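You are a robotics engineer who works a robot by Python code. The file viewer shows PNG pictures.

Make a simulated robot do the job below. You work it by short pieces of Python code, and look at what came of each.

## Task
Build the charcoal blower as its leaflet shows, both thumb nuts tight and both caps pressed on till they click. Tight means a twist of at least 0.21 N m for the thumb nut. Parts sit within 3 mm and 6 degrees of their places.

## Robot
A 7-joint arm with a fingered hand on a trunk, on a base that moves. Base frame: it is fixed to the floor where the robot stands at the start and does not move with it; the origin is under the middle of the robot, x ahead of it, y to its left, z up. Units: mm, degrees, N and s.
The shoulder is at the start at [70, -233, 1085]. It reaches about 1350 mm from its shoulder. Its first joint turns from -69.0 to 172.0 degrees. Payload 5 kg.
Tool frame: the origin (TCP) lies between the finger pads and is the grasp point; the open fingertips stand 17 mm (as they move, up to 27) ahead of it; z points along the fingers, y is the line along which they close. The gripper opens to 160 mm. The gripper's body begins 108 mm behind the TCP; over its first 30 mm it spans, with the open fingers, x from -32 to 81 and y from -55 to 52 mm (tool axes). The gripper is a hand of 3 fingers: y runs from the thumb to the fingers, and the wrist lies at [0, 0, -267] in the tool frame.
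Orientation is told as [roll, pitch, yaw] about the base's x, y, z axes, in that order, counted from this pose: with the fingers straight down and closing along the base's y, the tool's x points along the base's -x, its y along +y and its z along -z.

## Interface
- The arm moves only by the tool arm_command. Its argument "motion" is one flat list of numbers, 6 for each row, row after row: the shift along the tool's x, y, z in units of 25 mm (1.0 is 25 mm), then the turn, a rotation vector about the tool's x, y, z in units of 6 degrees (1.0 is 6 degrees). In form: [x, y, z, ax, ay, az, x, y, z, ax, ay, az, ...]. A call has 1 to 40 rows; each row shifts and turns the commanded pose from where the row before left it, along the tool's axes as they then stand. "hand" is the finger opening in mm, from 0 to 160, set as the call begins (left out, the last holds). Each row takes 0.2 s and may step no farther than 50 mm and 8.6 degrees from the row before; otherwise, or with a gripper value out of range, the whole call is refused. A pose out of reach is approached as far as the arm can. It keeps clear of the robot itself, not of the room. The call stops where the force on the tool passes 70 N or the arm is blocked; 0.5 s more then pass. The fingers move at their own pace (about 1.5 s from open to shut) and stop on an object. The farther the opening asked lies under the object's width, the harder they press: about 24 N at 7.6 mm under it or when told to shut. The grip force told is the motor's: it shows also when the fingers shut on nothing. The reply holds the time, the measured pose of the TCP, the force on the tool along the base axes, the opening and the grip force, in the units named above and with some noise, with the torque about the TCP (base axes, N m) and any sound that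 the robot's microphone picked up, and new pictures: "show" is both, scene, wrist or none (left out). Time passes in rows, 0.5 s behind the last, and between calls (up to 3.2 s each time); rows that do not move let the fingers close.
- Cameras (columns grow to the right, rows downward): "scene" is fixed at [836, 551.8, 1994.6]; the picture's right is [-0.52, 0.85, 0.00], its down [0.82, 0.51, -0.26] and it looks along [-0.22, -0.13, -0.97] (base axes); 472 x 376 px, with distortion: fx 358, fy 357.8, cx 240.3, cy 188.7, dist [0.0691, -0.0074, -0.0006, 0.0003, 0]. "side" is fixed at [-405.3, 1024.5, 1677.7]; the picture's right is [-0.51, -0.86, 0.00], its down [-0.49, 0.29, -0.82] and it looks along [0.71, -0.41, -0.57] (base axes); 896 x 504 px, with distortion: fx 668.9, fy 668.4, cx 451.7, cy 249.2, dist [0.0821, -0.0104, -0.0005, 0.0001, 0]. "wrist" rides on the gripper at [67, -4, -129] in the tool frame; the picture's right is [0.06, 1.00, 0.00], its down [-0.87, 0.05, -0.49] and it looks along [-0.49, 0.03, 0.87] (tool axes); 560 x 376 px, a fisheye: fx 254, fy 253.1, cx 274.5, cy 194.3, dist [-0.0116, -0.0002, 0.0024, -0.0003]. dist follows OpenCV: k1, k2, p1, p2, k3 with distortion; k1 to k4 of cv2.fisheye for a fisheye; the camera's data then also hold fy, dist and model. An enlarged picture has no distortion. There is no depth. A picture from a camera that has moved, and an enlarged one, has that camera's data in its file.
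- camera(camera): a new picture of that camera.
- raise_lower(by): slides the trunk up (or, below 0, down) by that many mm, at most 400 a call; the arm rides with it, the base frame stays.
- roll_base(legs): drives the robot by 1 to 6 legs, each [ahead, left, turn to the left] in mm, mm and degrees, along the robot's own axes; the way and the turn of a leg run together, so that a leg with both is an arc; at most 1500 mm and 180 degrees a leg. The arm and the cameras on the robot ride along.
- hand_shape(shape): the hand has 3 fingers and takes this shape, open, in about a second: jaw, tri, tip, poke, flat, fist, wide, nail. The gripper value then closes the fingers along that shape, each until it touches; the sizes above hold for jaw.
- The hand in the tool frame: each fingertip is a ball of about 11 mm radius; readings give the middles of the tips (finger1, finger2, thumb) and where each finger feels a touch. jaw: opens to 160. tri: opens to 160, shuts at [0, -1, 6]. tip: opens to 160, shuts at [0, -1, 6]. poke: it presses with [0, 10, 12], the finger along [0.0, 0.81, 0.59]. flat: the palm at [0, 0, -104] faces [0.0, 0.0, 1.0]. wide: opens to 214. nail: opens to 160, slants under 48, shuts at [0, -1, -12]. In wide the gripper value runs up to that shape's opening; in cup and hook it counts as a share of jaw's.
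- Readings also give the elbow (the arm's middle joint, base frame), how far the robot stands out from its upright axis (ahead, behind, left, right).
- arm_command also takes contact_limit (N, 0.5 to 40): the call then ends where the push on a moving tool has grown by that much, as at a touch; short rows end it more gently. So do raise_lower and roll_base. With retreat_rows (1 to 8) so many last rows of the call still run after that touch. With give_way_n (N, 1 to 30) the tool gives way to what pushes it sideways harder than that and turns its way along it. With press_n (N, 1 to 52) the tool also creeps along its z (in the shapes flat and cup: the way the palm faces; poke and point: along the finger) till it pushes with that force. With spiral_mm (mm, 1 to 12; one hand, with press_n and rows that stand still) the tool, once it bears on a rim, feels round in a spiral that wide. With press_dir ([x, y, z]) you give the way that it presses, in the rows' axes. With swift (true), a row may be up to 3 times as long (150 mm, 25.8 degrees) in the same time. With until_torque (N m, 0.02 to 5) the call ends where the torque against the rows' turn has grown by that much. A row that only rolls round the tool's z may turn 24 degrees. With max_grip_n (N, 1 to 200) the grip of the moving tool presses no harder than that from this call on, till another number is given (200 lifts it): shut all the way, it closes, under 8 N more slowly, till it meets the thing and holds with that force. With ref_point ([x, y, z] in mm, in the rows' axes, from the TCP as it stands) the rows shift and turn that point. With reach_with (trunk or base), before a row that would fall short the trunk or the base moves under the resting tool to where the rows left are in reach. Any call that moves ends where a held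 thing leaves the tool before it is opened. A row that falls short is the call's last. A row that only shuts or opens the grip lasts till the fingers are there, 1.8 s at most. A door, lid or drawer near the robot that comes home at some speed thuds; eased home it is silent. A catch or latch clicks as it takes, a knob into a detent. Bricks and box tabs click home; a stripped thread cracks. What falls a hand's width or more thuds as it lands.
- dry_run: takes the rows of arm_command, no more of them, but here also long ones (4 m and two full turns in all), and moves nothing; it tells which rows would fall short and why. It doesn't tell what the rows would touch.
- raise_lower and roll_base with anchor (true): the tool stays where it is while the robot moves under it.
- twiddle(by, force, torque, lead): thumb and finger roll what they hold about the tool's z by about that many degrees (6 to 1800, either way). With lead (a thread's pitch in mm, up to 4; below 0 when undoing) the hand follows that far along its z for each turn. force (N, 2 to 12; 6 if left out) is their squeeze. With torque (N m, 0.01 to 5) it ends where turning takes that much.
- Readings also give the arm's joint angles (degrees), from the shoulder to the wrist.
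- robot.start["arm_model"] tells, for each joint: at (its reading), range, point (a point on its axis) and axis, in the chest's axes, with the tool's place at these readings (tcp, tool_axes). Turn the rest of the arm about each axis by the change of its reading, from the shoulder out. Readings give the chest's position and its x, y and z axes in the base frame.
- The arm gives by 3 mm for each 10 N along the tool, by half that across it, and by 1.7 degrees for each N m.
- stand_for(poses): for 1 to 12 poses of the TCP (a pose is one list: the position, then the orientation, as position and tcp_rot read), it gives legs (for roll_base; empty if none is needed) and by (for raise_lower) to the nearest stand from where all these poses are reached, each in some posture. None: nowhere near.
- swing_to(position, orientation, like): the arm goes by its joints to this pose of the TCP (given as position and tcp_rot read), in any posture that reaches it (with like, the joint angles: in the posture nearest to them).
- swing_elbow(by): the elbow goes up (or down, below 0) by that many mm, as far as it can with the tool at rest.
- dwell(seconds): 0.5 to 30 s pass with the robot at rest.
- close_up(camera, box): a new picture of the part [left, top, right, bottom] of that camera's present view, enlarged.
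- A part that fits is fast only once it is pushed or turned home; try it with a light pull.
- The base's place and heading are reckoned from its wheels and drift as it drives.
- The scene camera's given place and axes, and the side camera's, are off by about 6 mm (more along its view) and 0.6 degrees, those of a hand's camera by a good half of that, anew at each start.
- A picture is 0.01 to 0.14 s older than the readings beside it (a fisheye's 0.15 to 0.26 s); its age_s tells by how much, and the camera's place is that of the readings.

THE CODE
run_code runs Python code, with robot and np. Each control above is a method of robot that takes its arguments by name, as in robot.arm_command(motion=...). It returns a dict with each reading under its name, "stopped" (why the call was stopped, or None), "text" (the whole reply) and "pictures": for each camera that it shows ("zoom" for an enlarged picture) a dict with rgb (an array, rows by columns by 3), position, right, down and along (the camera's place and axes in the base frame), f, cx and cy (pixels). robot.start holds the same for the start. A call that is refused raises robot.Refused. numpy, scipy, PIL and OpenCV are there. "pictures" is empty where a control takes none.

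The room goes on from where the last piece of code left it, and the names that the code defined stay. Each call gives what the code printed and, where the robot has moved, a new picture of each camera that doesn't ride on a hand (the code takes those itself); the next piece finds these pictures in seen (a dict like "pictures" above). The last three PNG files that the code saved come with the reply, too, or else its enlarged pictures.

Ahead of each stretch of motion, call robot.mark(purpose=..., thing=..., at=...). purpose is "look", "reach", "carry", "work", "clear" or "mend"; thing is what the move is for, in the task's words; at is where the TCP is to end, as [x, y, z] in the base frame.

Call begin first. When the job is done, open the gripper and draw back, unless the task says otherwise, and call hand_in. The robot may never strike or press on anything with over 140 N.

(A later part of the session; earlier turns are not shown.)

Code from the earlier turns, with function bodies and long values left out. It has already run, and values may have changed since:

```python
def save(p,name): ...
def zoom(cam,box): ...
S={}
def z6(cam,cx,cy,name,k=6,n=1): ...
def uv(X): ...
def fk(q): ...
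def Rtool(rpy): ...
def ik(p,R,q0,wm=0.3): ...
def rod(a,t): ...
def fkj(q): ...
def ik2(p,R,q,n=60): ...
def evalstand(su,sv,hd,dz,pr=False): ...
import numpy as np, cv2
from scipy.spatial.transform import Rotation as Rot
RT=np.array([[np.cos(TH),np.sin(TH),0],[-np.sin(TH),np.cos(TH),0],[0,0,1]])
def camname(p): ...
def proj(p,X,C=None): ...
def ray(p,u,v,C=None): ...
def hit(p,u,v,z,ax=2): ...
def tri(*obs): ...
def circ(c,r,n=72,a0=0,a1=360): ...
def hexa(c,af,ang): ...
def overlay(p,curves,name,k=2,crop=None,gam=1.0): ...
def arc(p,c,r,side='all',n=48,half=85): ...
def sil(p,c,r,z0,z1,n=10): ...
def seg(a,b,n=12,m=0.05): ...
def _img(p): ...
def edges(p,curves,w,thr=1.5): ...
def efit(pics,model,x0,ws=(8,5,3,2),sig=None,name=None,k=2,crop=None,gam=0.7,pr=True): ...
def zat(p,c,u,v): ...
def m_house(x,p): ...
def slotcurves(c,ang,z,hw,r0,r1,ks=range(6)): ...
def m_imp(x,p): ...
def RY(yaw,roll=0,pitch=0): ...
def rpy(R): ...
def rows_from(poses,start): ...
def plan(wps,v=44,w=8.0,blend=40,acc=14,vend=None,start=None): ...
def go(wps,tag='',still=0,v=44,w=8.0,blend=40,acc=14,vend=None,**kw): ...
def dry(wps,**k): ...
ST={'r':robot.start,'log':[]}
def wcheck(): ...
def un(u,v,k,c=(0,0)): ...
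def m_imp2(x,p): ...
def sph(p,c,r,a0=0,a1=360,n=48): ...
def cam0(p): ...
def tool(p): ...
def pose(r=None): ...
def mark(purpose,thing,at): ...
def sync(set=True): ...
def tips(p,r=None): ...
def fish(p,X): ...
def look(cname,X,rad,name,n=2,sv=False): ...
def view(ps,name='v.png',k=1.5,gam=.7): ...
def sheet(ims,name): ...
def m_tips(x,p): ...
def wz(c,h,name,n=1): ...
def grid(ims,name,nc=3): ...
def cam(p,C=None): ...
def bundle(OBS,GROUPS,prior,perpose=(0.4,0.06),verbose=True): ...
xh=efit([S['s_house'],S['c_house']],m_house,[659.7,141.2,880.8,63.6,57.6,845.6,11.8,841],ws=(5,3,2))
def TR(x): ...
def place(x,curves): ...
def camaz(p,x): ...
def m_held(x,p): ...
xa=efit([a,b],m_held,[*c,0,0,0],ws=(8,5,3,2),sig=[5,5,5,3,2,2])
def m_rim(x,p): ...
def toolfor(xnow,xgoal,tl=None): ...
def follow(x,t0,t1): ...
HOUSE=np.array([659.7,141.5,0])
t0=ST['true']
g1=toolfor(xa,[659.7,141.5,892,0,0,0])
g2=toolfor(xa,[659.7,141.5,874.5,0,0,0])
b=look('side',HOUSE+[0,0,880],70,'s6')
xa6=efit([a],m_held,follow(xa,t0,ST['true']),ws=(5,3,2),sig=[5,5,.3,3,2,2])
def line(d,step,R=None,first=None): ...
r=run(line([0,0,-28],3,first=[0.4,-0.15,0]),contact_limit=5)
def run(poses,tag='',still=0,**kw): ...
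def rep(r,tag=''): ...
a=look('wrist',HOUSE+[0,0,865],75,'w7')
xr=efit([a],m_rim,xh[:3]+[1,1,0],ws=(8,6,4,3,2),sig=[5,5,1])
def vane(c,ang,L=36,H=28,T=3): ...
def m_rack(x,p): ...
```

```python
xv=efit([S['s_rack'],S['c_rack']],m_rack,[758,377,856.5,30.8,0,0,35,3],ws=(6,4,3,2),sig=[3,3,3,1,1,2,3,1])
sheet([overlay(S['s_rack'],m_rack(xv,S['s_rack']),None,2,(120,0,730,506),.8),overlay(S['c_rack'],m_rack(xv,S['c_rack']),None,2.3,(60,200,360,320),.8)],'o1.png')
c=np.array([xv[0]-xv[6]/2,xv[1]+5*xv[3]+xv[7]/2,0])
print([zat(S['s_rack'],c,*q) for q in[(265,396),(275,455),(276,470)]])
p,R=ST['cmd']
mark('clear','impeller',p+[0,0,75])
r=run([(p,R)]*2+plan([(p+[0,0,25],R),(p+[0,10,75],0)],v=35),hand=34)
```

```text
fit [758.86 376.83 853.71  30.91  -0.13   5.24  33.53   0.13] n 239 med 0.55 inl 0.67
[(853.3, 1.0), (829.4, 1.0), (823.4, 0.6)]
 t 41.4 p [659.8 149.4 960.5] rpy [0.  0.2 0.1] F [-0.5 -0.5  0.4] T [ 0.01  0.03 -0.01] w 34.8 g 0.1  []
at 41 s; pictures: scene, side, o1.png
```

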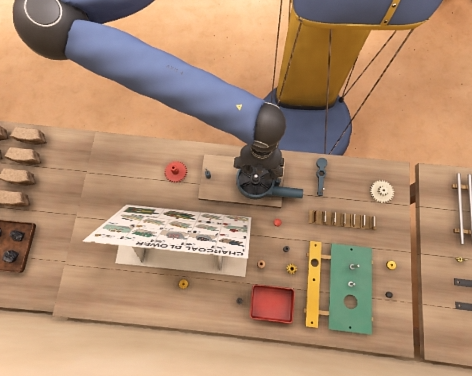

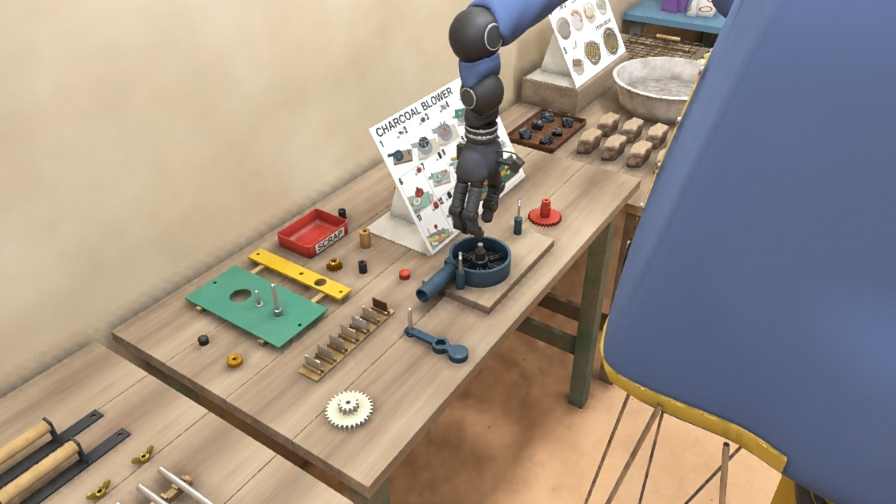

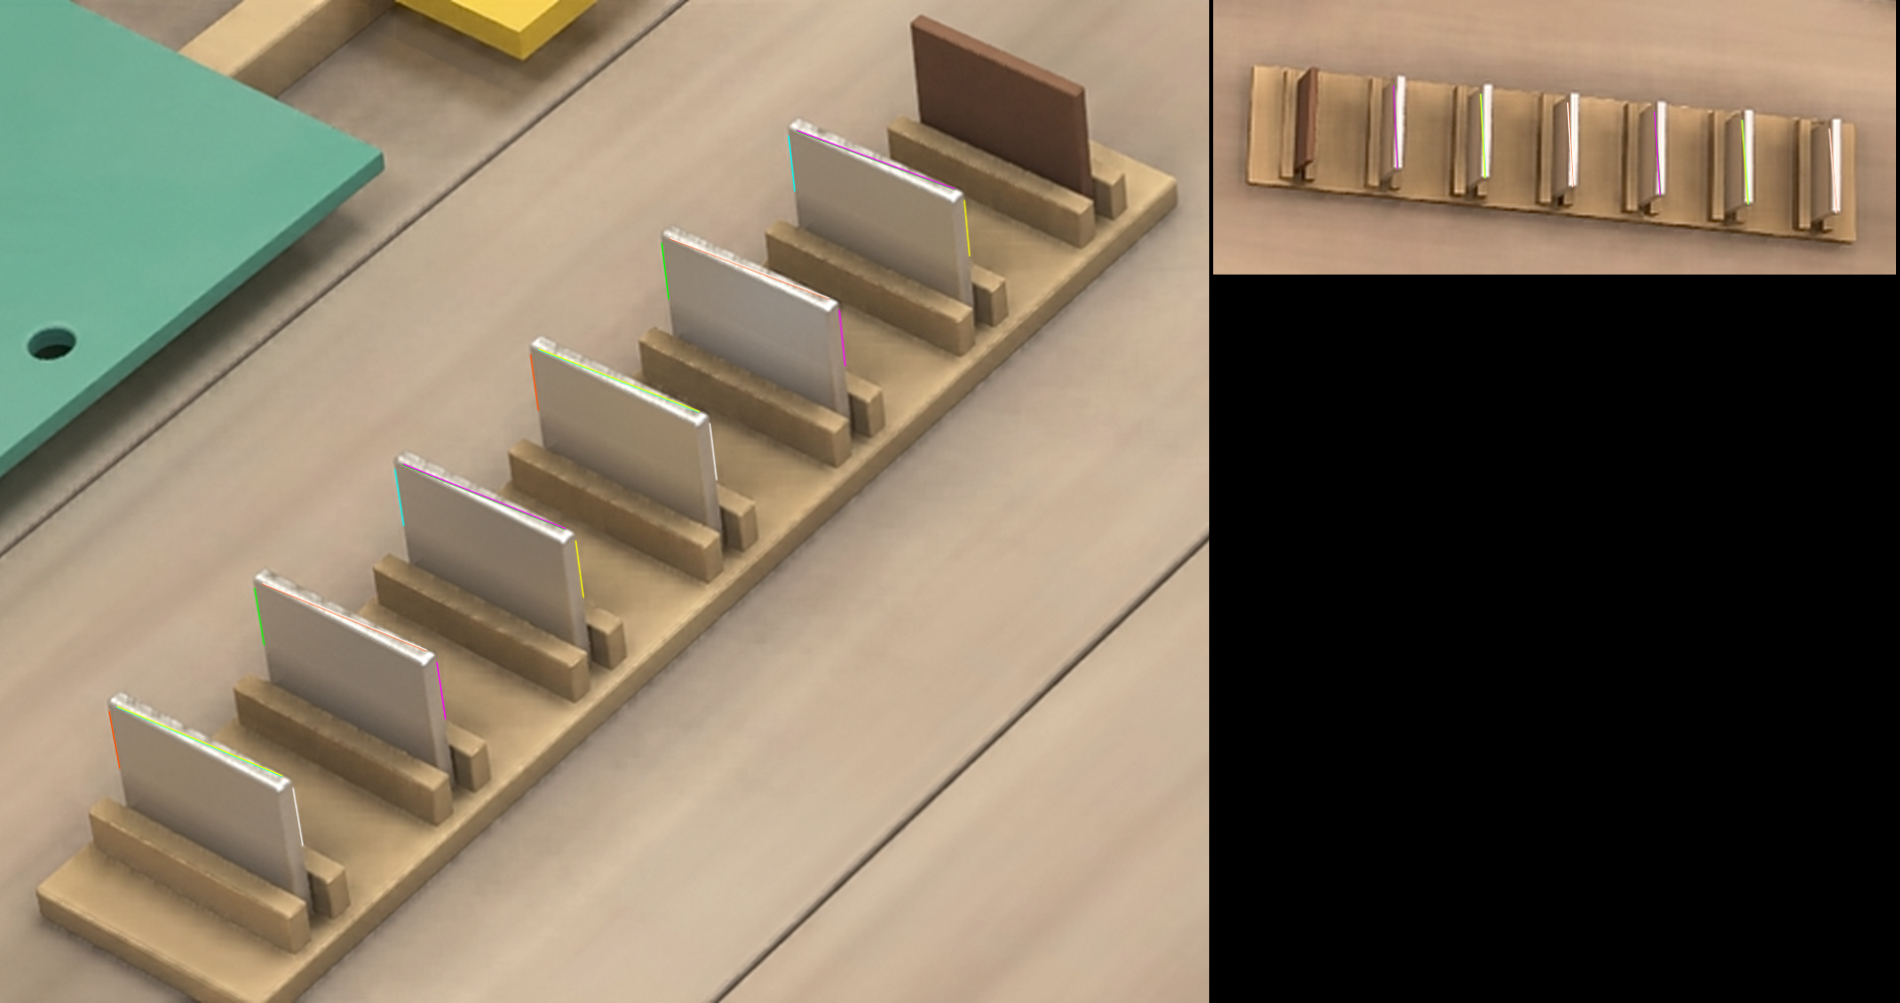

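```python
a=look('wrist',HOUSE+[0,0,865],72,'w8',sv=False)
tg_=np.array([758.5,377,900])
mark('reach','vane',tg_)
r=rep(robot.hand_shape(shape='tip'));print(r['fingertips'])
p,R=ST['cmd']
r=go([(np.array([720,280,962]),0),(tg_+[0,0,35],0),(tg_,0)],hand=14,blend=[80,30],still=1);print(r['fingertips']);sync(False)
b=look('wrist',np.array([758.5,377,860]),60,'w9');c=look('side',np.array([758.5,377,890]),70,'s9');view([a,b,c],k=1)
```

```text
t 42.3 p [660.  149.8 960.7] rpy [0.1 0.2 0.1] F [ 0.5 -0.7  0.9] T [ 0.04  0.   -0.01] w 159.4 g 0.1  []
[[14.5, 87.9, 7.4], [-14.7, 88.2, 6.9], [0.0, -89.3, 5.9]]
 t 45.6 p [757.9 378.  899.2] rpy [0.1 0.2 0.1] F [-0.6 -0.6 -0.6] T [ 0.01 -0.   -0.02] w 13.0 g 0.1  []
[[15.0, 18.4, 7.7], [-14.8, 17.6, 6.6], [0.1, -19.2, 5.0]]
true [758.3 377.  899.2] [-0.07  0.31  0.28] -cmd [-0.2 -0.  -0.8] -read [ 0.4 -1.1  0. ]
at 46 s; pictures: scene, side, v.png
```

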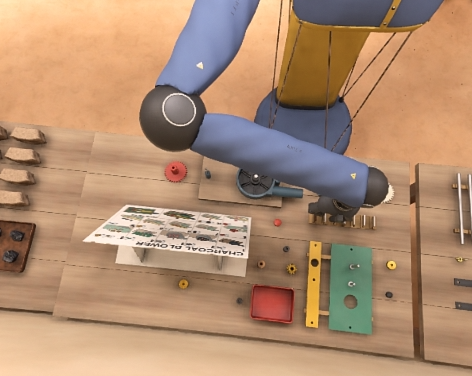

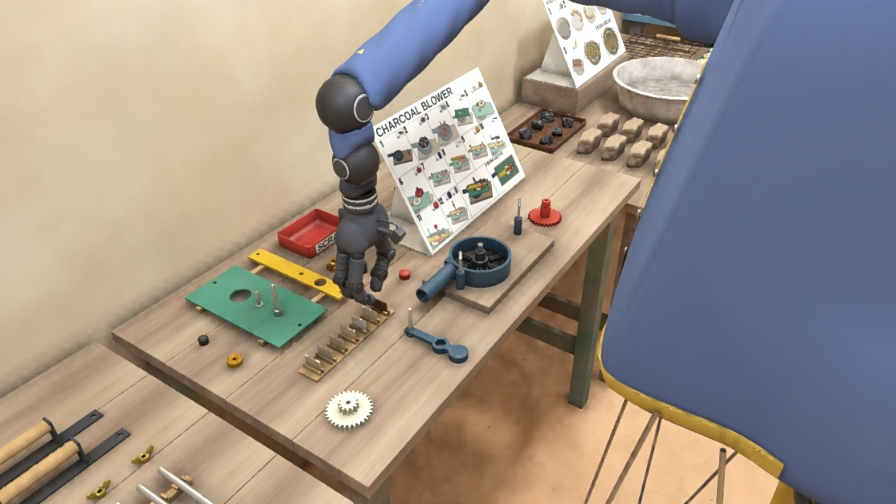

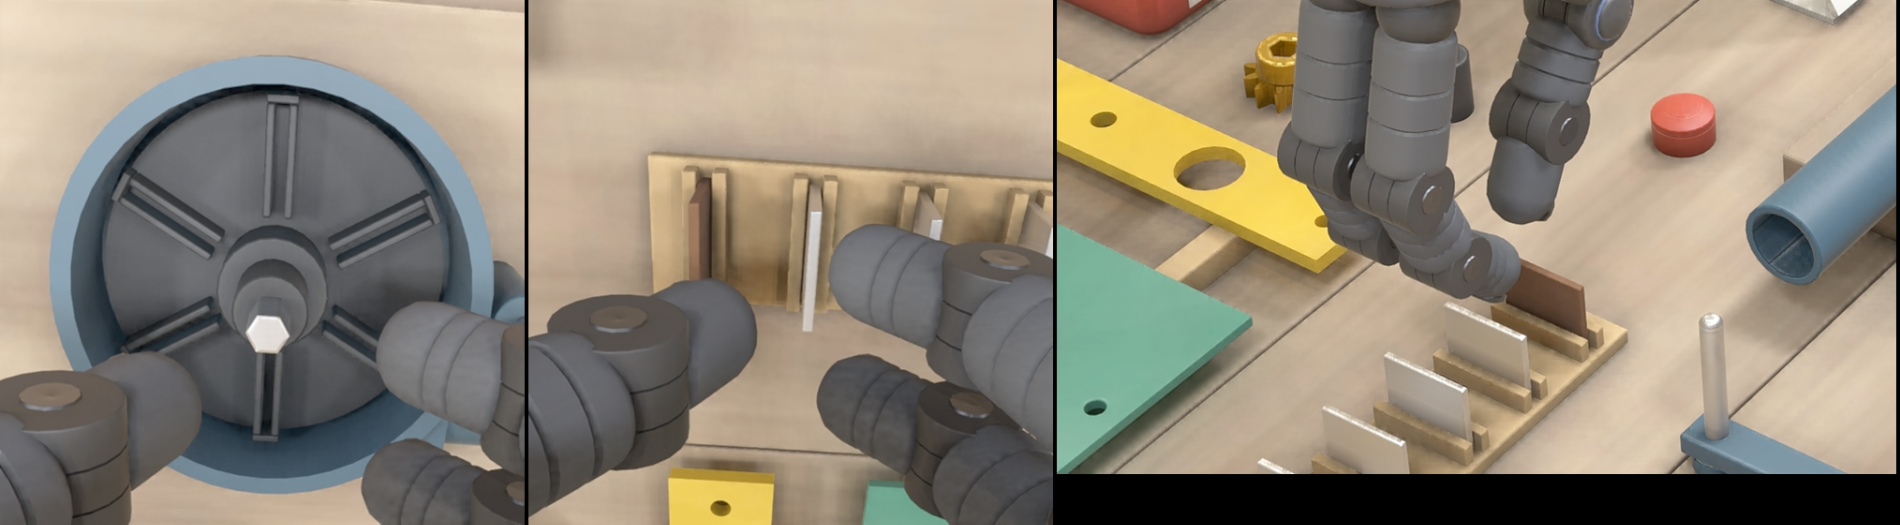

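```python
mark('reach','vane',ST['cmd'][0]+[0,0,-10])
r=rep(robot.hand_shape(shape='nail'));print(r['fingertips'])
p,R=ST['cmd']
r=run(line([0,0,-12],2),hand=12,still=3);print(r['fingertips']);sync(False)
t=ST['true'][0]
b=look('wrist',t+[0,0,0],55,'w10');c=look('side',t+[0,0,5],70,'s10');d=look('scene',t,70,'c10')
sheet([overlay(b,[sph(b,x,11) for x in tips(b)],None,1.5,None,.5),overlay(c,[sph(c,x,11) for x in tips(b)],None,2.5,(230,80,640,420),.5)],'v.png')
```

```text
t 46.5 p [757.9 378.  898.8] rpy [0.1 0.2 0.1] F [-0.4 -0.5  0. ] T [ 0.01 -0.    0.02] w 157.9 g 0.1  []
[[14.8, 84.2, 7.8], [-14.2, 84.2, 7.5], [0.1, -90.1, 5.6]]
 t 48.8 p [758.9 378.  886.7] rpy [0.  0.2 0.1] F [0.7 0.  0.1] T [-0.    0.02  0.  ] w 21.8 g 0.1  ['mean force: [-0.19, -0.19, 0.13]']
[[15.3, 19.4, -11.9], [-14.6, 19.4, -12.1], [-0.4, -30.1, -13.1]]
true [757.7 376.6 886.6] [-0.03  0.14  0.21] -cmd [-0.8 -0.4 -1.4] -read [-1.2 -1.4 -0.1]
at 49 s; pictures: scene, side, v.png
```

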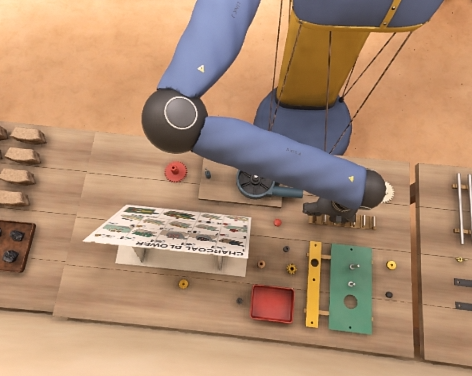

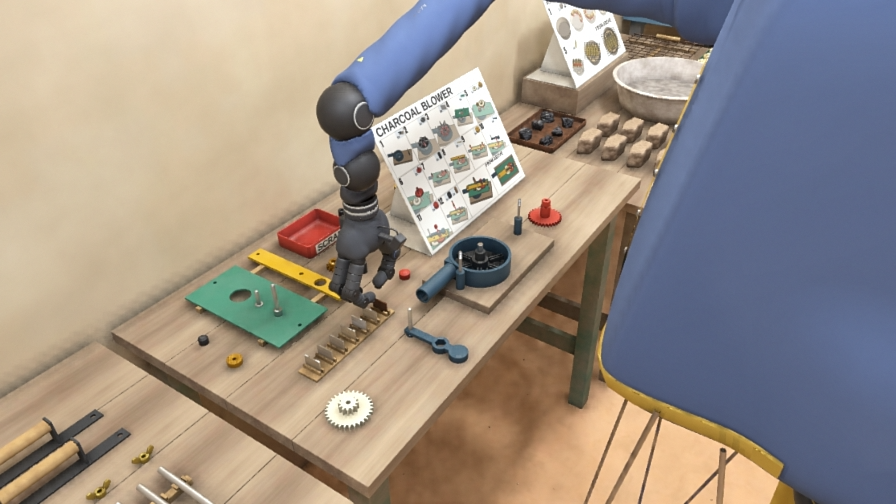

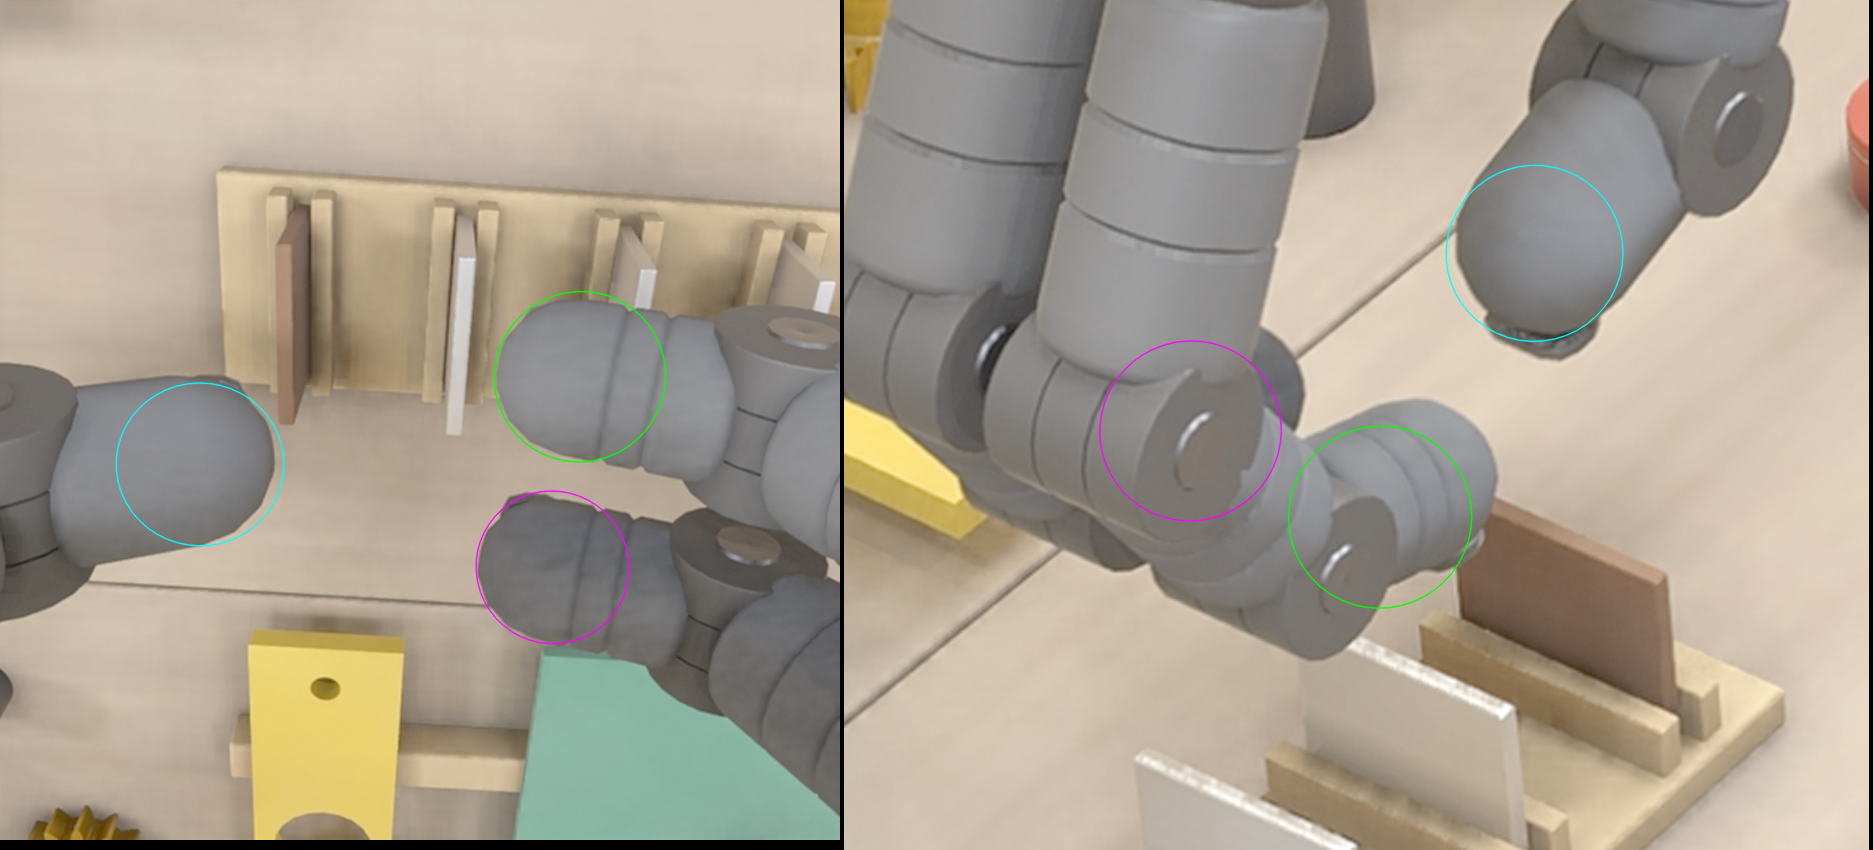

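```python
r=rep(robot.dwell(seconds=0.5));print(r['fingertips']);sync(False)
t=ST['true'][0]
b=look('wrist',t+[0,0,8],40,'w10',3);c=look('side',t+[0,0,5],70,'s10',3);d=look('scene',t,50,'c10',3)
sheet([overlay(b,[sph(b,x,11) for x in tips(b)],None,1.5,None,.5),overlay(c,[sph(c,x,11) for x in tips(b)],None,3.2,(290,110,600,390),.5)],'v.png')
sheet([overlay(d,[sph(d,x,11) for x in tips(b)],None,2.5,None,.5)],'o1.png')
```

```text
t 49.7 p [758.9 378.  886.7] rpy [0.  0.2 0.1] F [-0.2 -0.   1. ] T [-0.01  0.    0.02] w 13.0 g 0.0  ['mean force: [0.2, 0.03, 0.21]']
[[14.8, 15.1, -11.4], [-14.1, 15.1, -11.3], [-0.1, -18.8, -14.1]]
true [757.7 376.6 886.6] [-0.03  0.14  0.22] -cmd [-0.8 -0.4 -1.4] -read [-1.2 -1.4 -0.1]
at 50 s; pictures: scene, side, v.png, o1.png
```

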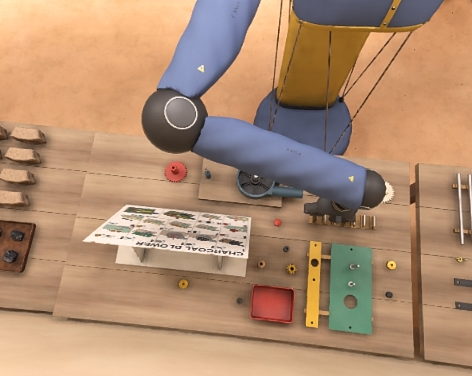

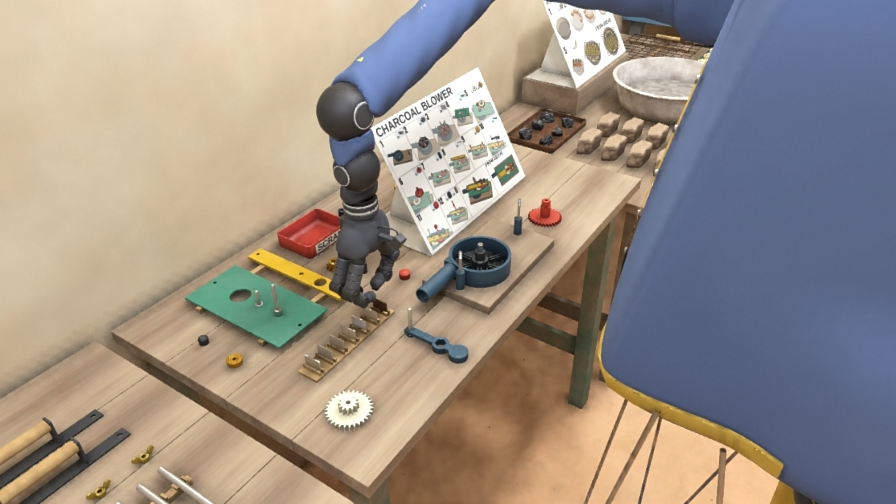

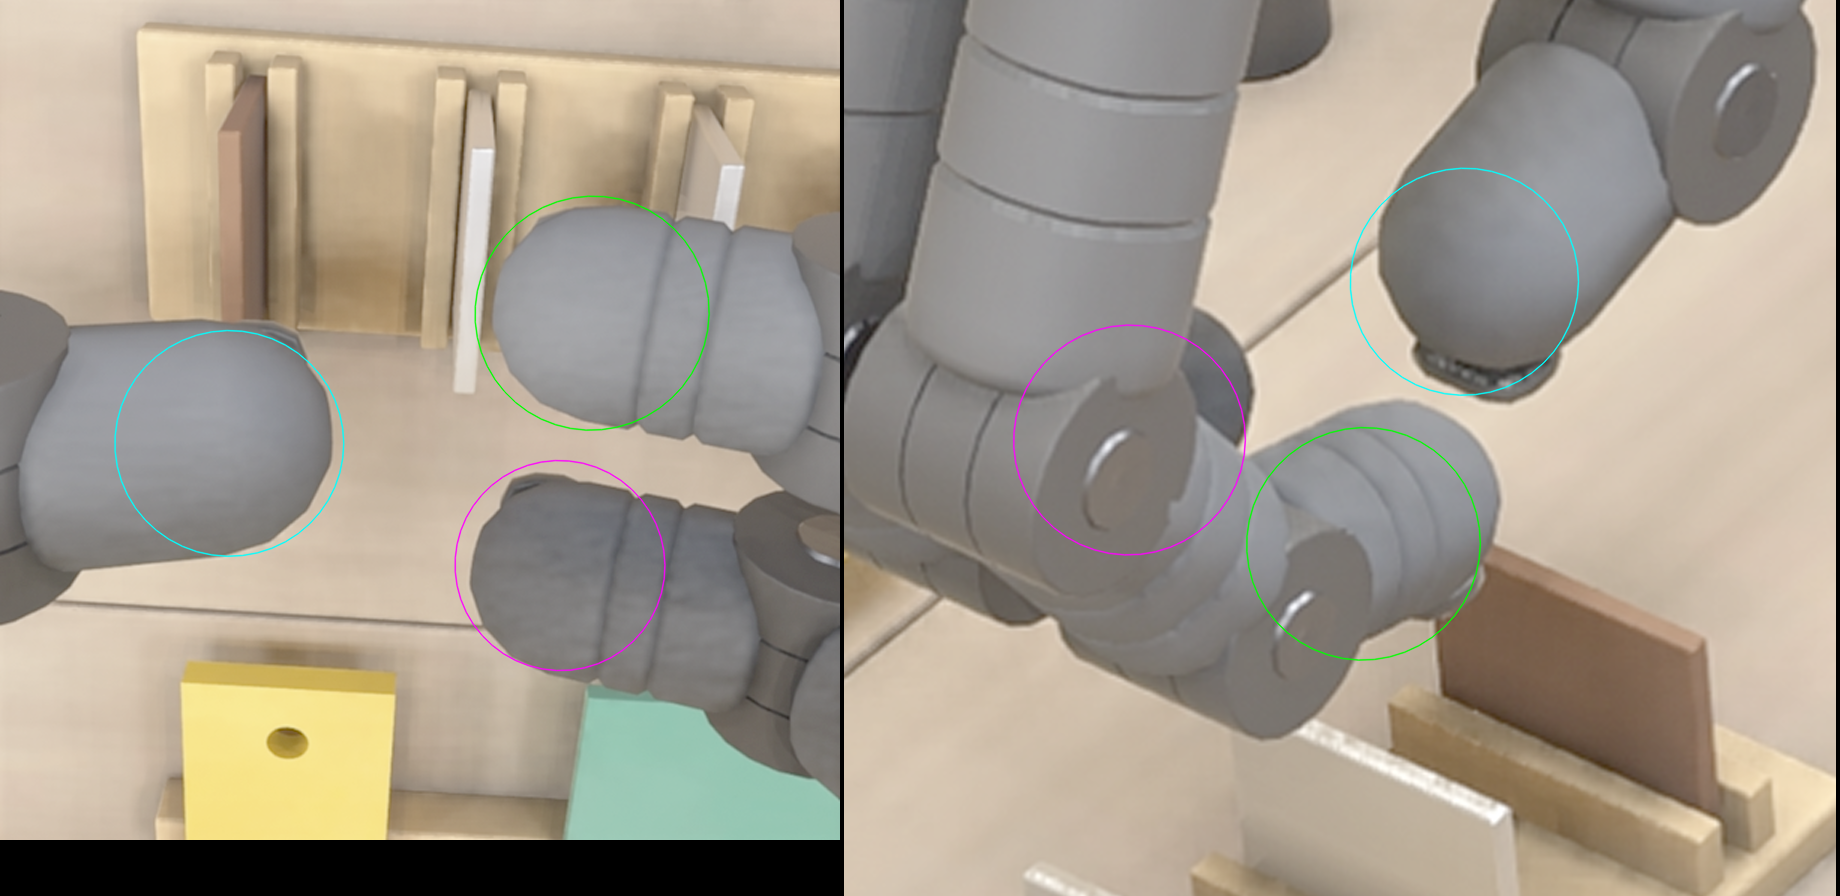

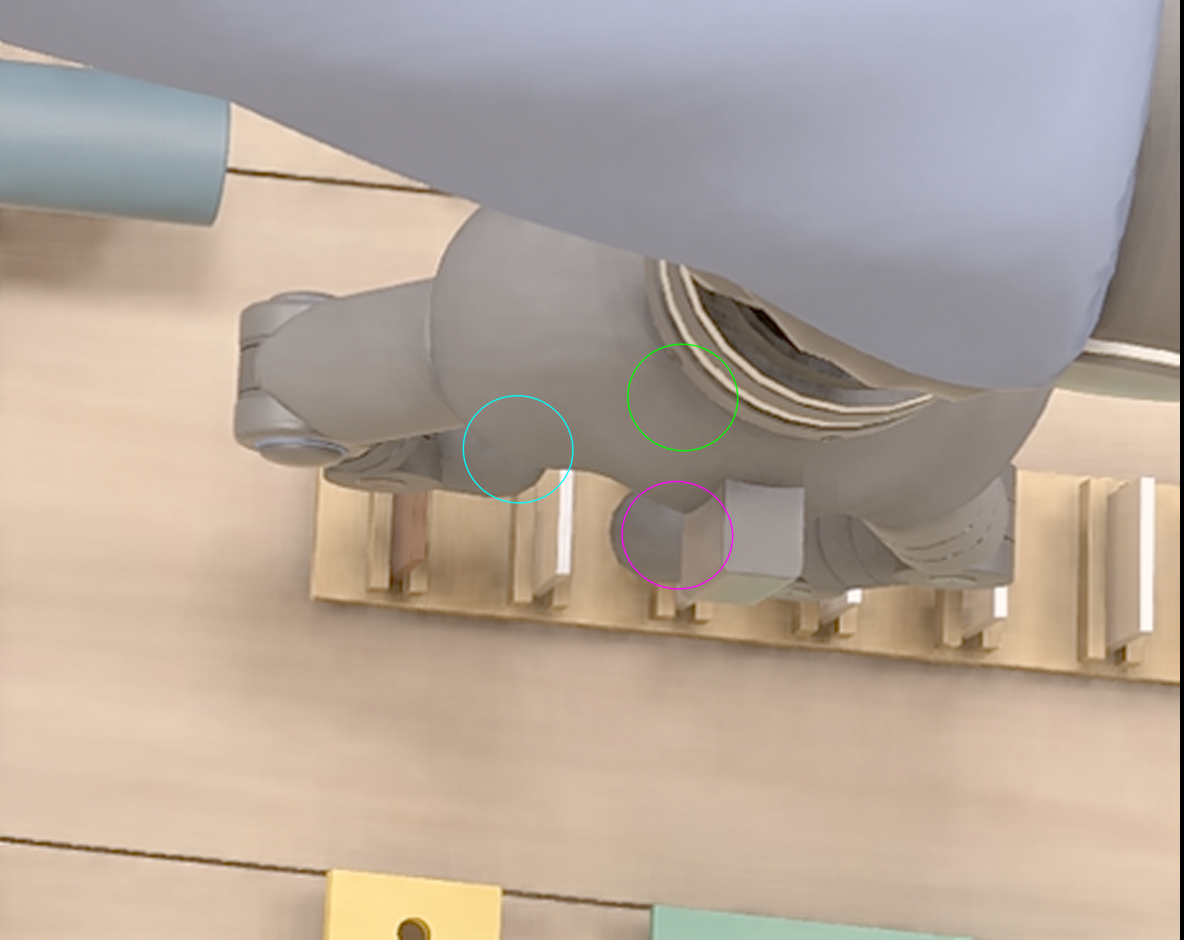

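```python
def m_rack(x,p):
    u,v,z,dv,du,L,T=x;out=[]
    for k in range(6):
        f=vane((u+du*k,v+dv*k,z),0,L,28,T)
        out+=[seg(f(-1,-1,0),f(1,-1,0),8)]
        if camname(p)=='side': out+=[seg(f(1,1,2),f(1,1,14),5),seg(f(-1,-1,2),f(-1,-1,14),5)]
        else: out+=[seg(f(-1,1,0),f(1,1,0),8),seg(f(-1,-1,0),f(-1,1,0),3,.3),seg(f(1,-1,0),f(1,1,0),3,.3)]
    return out
xv=efit([S['s_rack'],S['c_rack']],m_rack,[758.8,378.2,854,30.9,-.1,33,3],ws=(3,2,2),sig=[3,3,3,1,1,3,.1])
def m_v1(x,p):
    u,v,z,ang,L,T=x;f=vane((u,v,z),ang,L,28,T)
    return [seg(f(-1,-1,0),f(1,-1,0),16),seg(f(-1,1,0),f(1,1,0),16),seg(f(-1,-1,0),f(-1,1,0),4,.3),seg(f(1,-1,0),f(1,1,0),4,.3)]
q=S['w10'];A=hit(q,*un(482,150,1.5),854);B=hit(q,*un(464,391,1.5),854);print(A,B)
x10=efit([q],m_v1,[*(A+B)/2,0,np.linalg.norm(A-B),3],ws=(3,2),sig=[3,3,.01,3,3,1])
print('foot',zat(q,A,*un(481,92,1.5)),zat(q,A+[0,-31,0],*un(257,77,1.5)))
# slot
q=S['w8'];xr=efit([q],lambda x,p:[circ(x,xh[3],60,60,330),circ(x,xh[4],60,60,330)],xh[:3]+[.5,.5,0],ws=(8,6,4,3,2),sig=[5,5,2])
q=S['w3'];c3=efit([q],lambda x,p:[circ((x[0],x[1],824.06),x[2],96),circ((x[0],x[1],842.0),x[3],40,60,240),circ((x[0],x[1],861.1),x[4],40)],[629.3,-305,54.8,16.5,10.4],ws=(5,3,2))
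d=np.array([np.cos(np.radians(210.7)),np.sin(np.radians(210.7))]);n=np.array([-d[1],d[0]])
for nm,pt,z in[('end outer',(80,212),835),('end outer',(124,143),835),('end inner',(95,220),835),('end inner',(140,151),835),('wall in',(318,340),834),('wall in',(340,303),834)]:
    X=hit(q,*un(*pt,1.6),z)[:2]-c3[:2];print(nm,(X@d).round(1),(X@n).round(1))
sheet([overlay(q,[],None,5,(240,0,360,200),.5),overlay(q,[],None,5,(40,70,240,240),.5)],'o1.png')
sheet([overlay(S['s_rack'],m_rack(xv,S['s_rack']),None,3,(150,200,450,500),.8),overlay(S['w10'],m_v1(x10,S['w10']),None,3,(100,0,420,300),.8)],'o2.png')
```

```text
fit [757.52 378.22 853.6   30.93  -0.22  33.57   2.94] n 221 med 0.25 inl 0.96
[741.20852231 381.76205838 854.        ] [774.40116829 381.97881328 854.        ]
fit [757.83 381.92 854.     0.19  33.6    2.83] n 40 med 0.19 inl 1.0
foot (827.1, 0.2) (827.4, 0.0)
fit [659.3  142.78 882.19] n 99 med 0.24 inl 0.96
fit [ 630.14 -304.66   54.9    16.54   10.41] n 133 med 0.29 inl 0.96
end outer 54.4 4.0
end outer 53.6 -6.6
end inner 52.4 3.9
end inner 51.5 -6.8
wall in 21.2 2.5
wall in 21.4 -3.4
at 50 s; pictures: o1.png, o2.png
```

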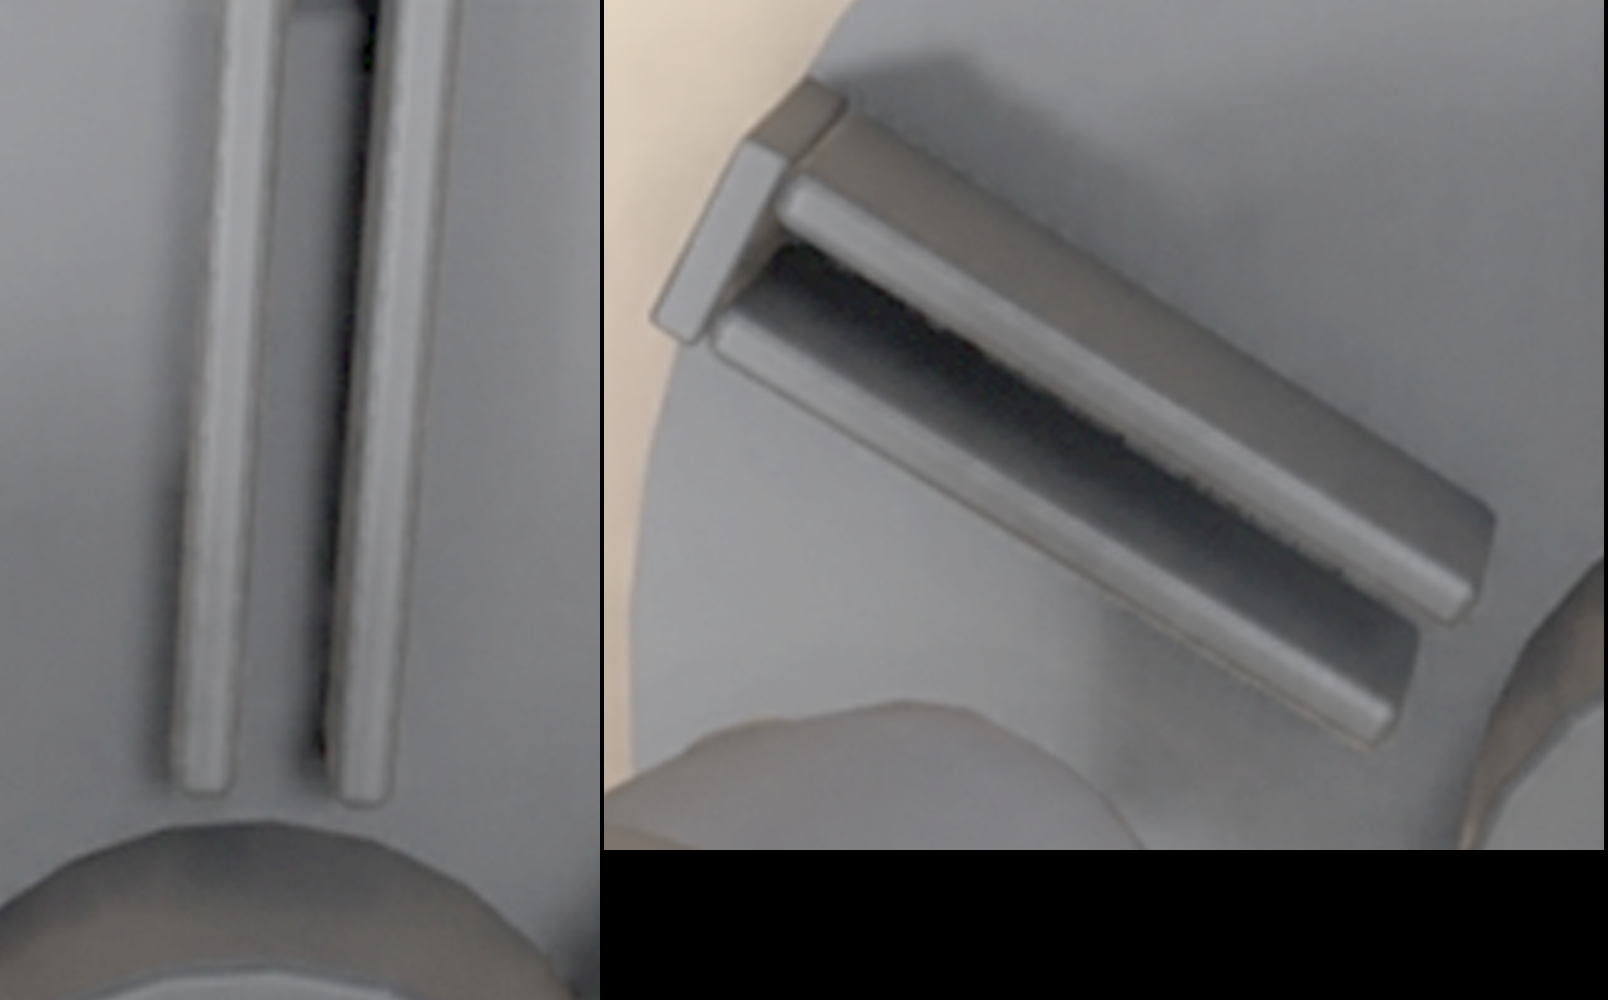

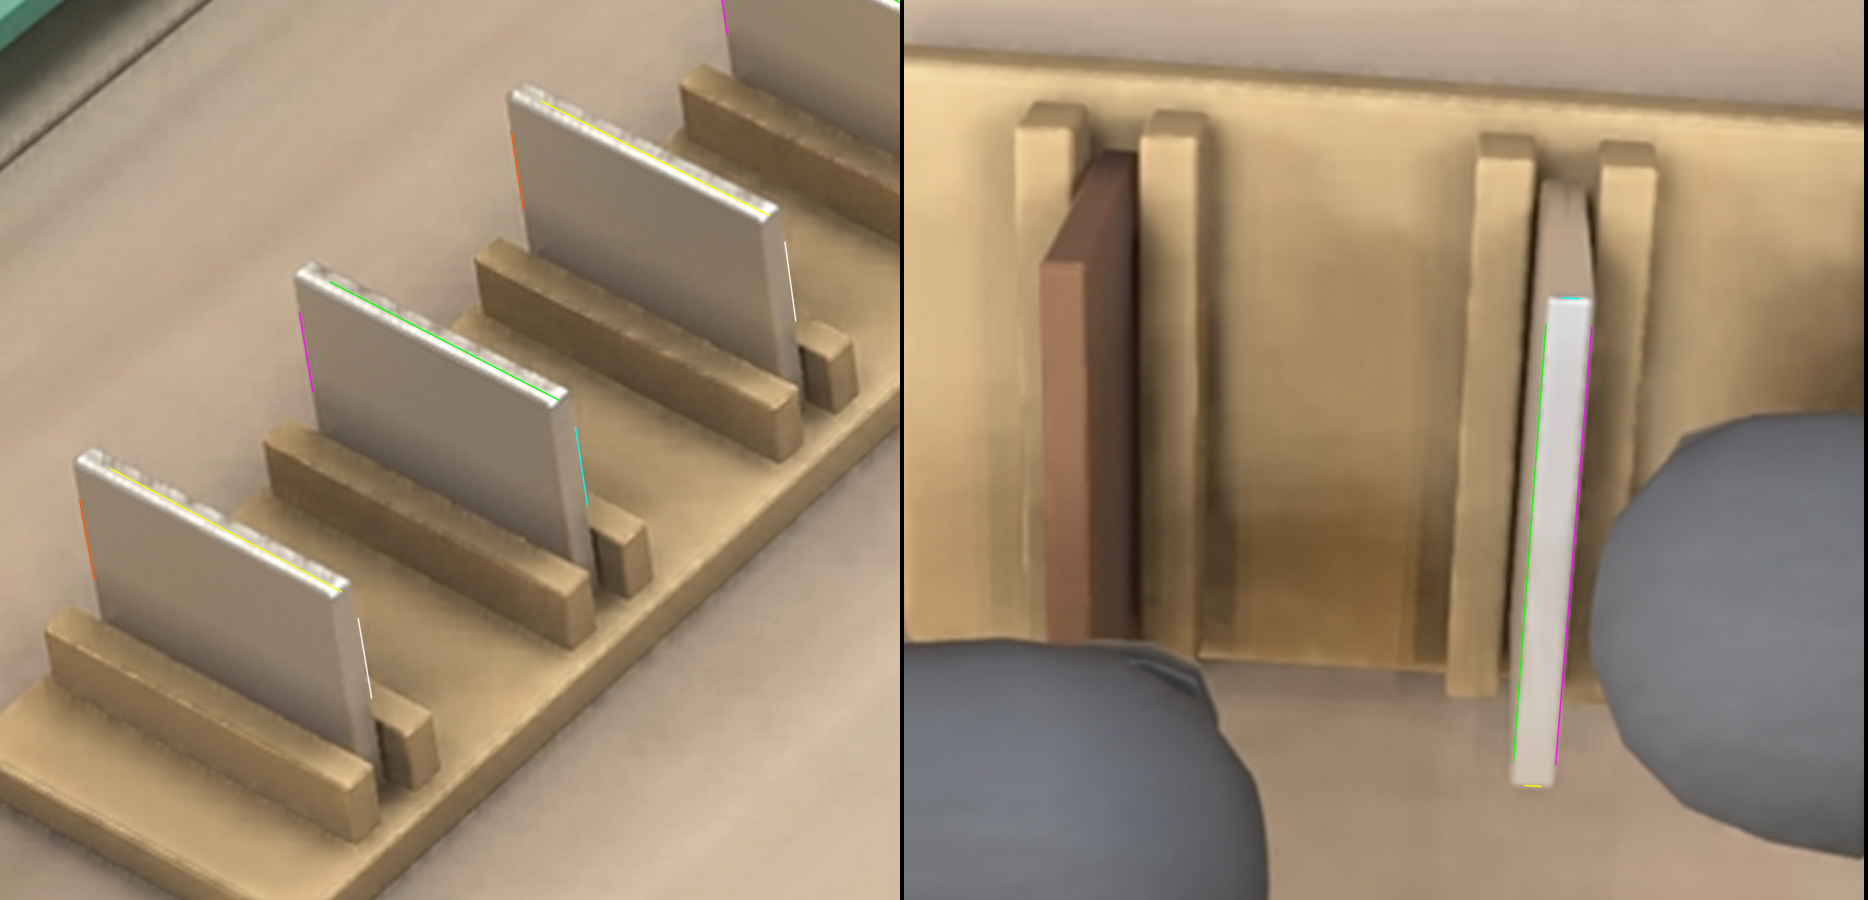

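```python
GP=np.array([0,-0.2,5.5])
def vgrip(top,ang,outer,delta=3.0,lean=4,off=1.5):
    """tool pose for a vane whose top centre is top; outer=+1 if tool +x is its outer end"""
    R=RY(ang,2.5,lean*outer);xh_=-np.array([np.cos(np.radians(ang)),np.sin(np.radians(ang)),0])
    G=np.array(top,float)+[0,0,delta]-off*outer*xh_
    return G-R@GP,R
sync()
RACKOFF=np.r_[x10[:2]-xv[:2],0]
def rackv(k): return np.array([xv[0]+k*xv[4],xv[1]+k*xv[3],854.0])+RACKOFF
g=vgrip(rackv(5),0,+1);hov=(g[0]+[0,0,20],g[1])
mark('reach','vane',hov[0])
r=rep(robot.hand_shape(shape='jaw'))
r=go([(hov[0]+[0,-30,14],g[1]),hov],hand=9,v=30,blend=25,still=3);print(r['fingertips']);sync(False)
def seevane(top,ang,name,z=None):
    q=look('wrist',np.array(top)+[0,0,-3],34,name)
    return q
q=seevane(rackv(5),0,'w11');c=look('side',ST['true'][0],70,'s11')
sheet([overlay(q,m_v1([*rackv(5),0,33.6,3],q)+[sph(q,x,11) for x in tips(q)],None,1.5,None,.6),overlay(c,[],None,2.5,(260,90,640,430),.55)],'v.png')
```

```text
true [757.7 376.6 886.6] [-0.03  0.14  0.22] -cmd [-0.8 -0.4 -1.4] -read [-1.2 -1.4 -0.1]
 t 50.6 p [758.8 378.2 886.7] rpy [0.1 0.2 0.1] F [-0.4  0.3  0. ] T [-0.01 -0.02  0.  ] w 159.0 g 0.1  []
 t 53.3 p [760.  538.4 883.9] rpy [ 2.7  3.8 -0. ] F [ 0.3  0.4 -0.7] T [ 0.   -0.02 -0.01] w 13.0 g 8.2  ['mean force: [0.29, 0.26, -0.1]']
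[[14.7, 13.9, 6.1], [-14.9, 13.7, 6.0], [-0.5, -21.6, 4.9]]
true [759.9 536.5 882.8] [ 2.76  3.91 -0.04] -cmd [ 1.3 -0.   0.3] -read [-0.2 -1.9 -1.1]
at 53 s; pictures: scene, side, v.png
```

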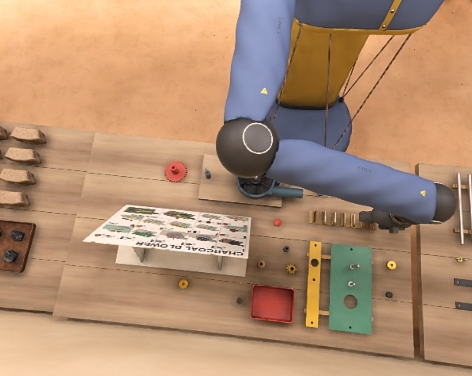

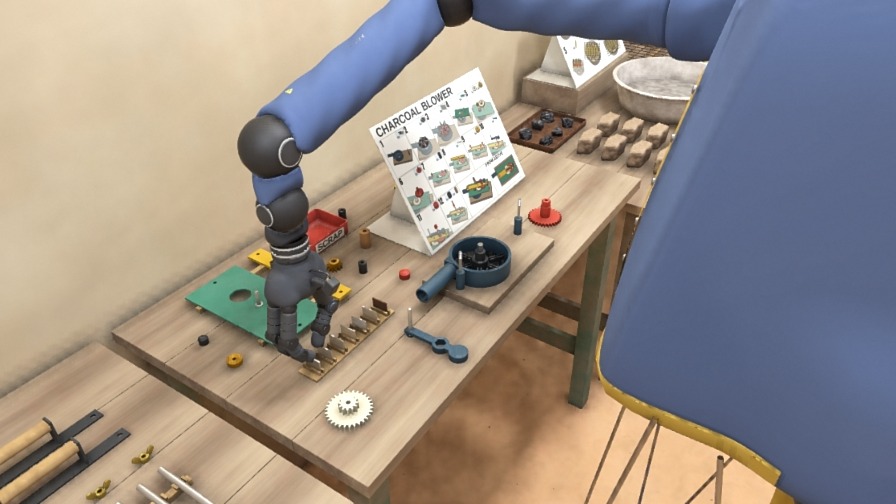

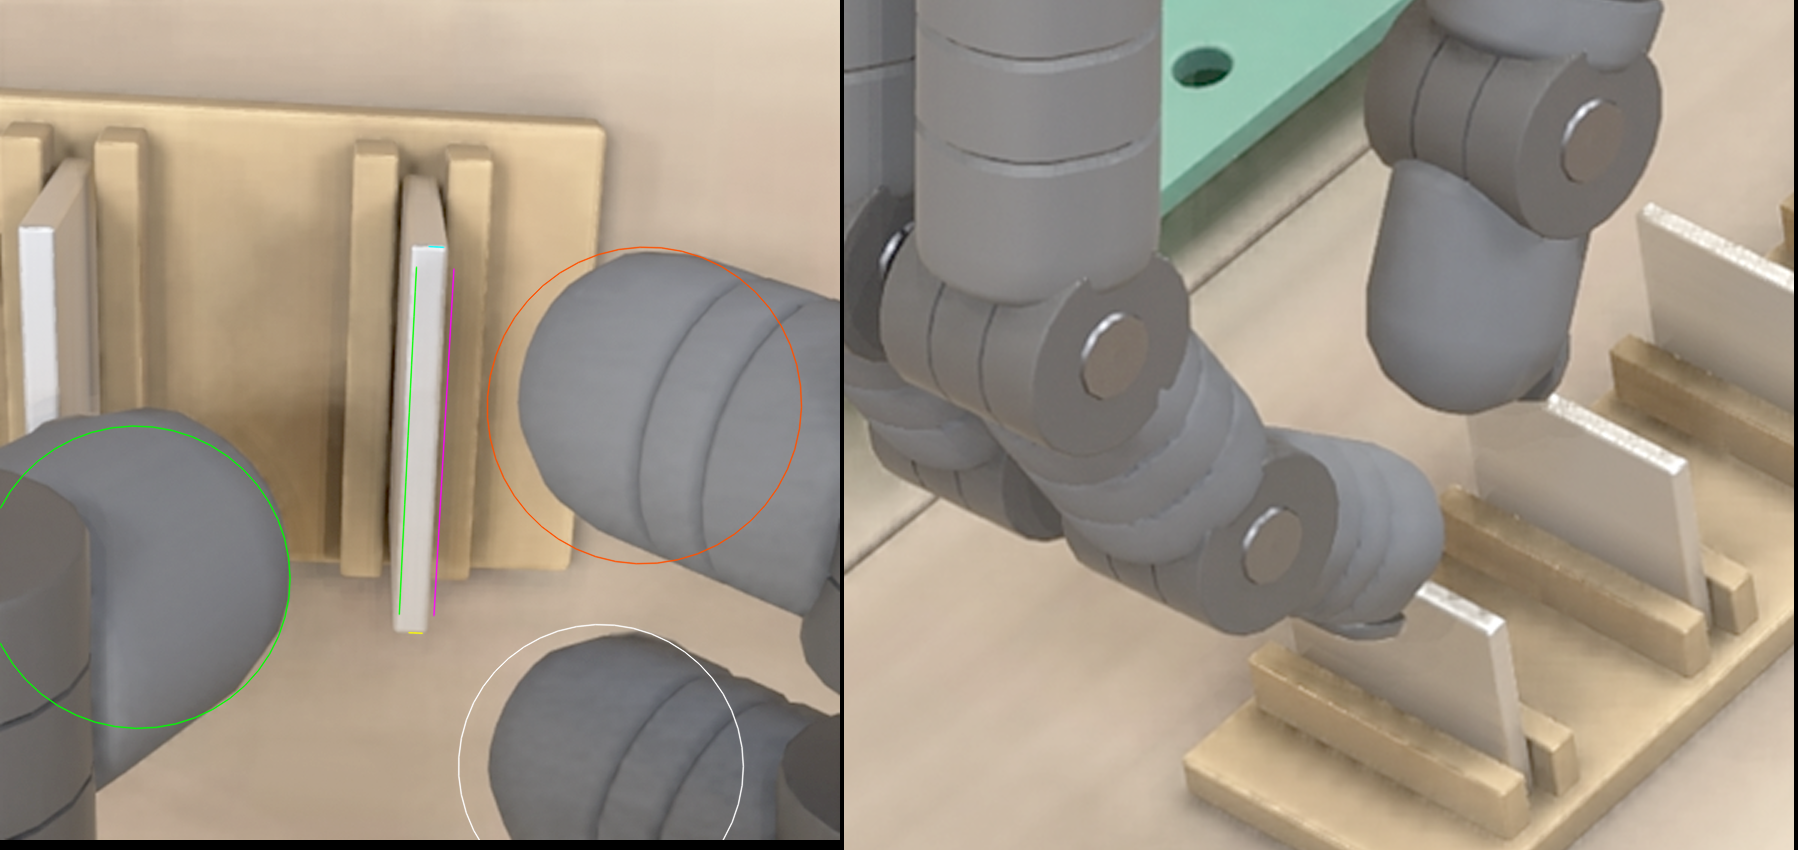

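```python
r=rep(robot.dwell(seconds=0.5));print(r['fingertips']);sync(False)
q=look('wrist',rackv(5)+[0,0,12],34,'w11')
def m_v2(x,p):
    u,v,z,ang=x;return m_v1([u,v,z,ang,33.7,2.9],p)
x11=efit([q],m_v2,[*rackv(5),0],ws=(6,4,3,2),sig=[3,3,3,3])
T_=tips(q)
def m_balls(x,p):
    return [sph(p,x[0:3],x[9],120,275,30),sph(p,x[3:6],x[9],120,275,30),sph(p,x[6:9],x[10],-95,45,30)]
xb=efit([q],m_balls,np.r_[np.ravel(T_),10.2,11.3],ws=(14,8,5,3,2),sig=[3,3,.05]*3+[1,1])
t,R=tool(q);print(((xb[:9].reshape(3,3)-t)@R).round(1))
sheet([overlay(q,m_v2(x11,q)+m_balls(xb,q),None,1.5,None,.6)],'v.png')
```

```text
t 53.8 p [760.1 538.3 884. ] rpy [ 2.7  3.8 -0. ] F [-0.7 -0.5  0.4] T [-0.04 -0.01  0.  ] w 8.5 g 0.1  ['mean force: [0.0, 0.13, -0.21]']
[[14.7, 13.9, 6.1], [-14.8, 14.8, 6.4], [-0.1, -17.5, 5.1]]
true [760.  536.4 882.8] [ 2.76  3.9  -0.04] -cmd [ 1.3 -0.1  0.3] -read [-0.1 -1.9 -1.2]
fit [756.79 536.02 853.59   0.06] n 40 med 0.23 inl 0.98
fit [744.62 548.36 878.37 775.08 548.42 876.11 759.93 520.37 876.85  10.26  11.69] n 89 med 0.45 inl 0.84
[[ 15.   11.7   6. ]
 [-15.5  11.8   6.2]
 [ -0.4 -16.3   5.1]]
at 54 s; pictures: scene, side, v.png
```

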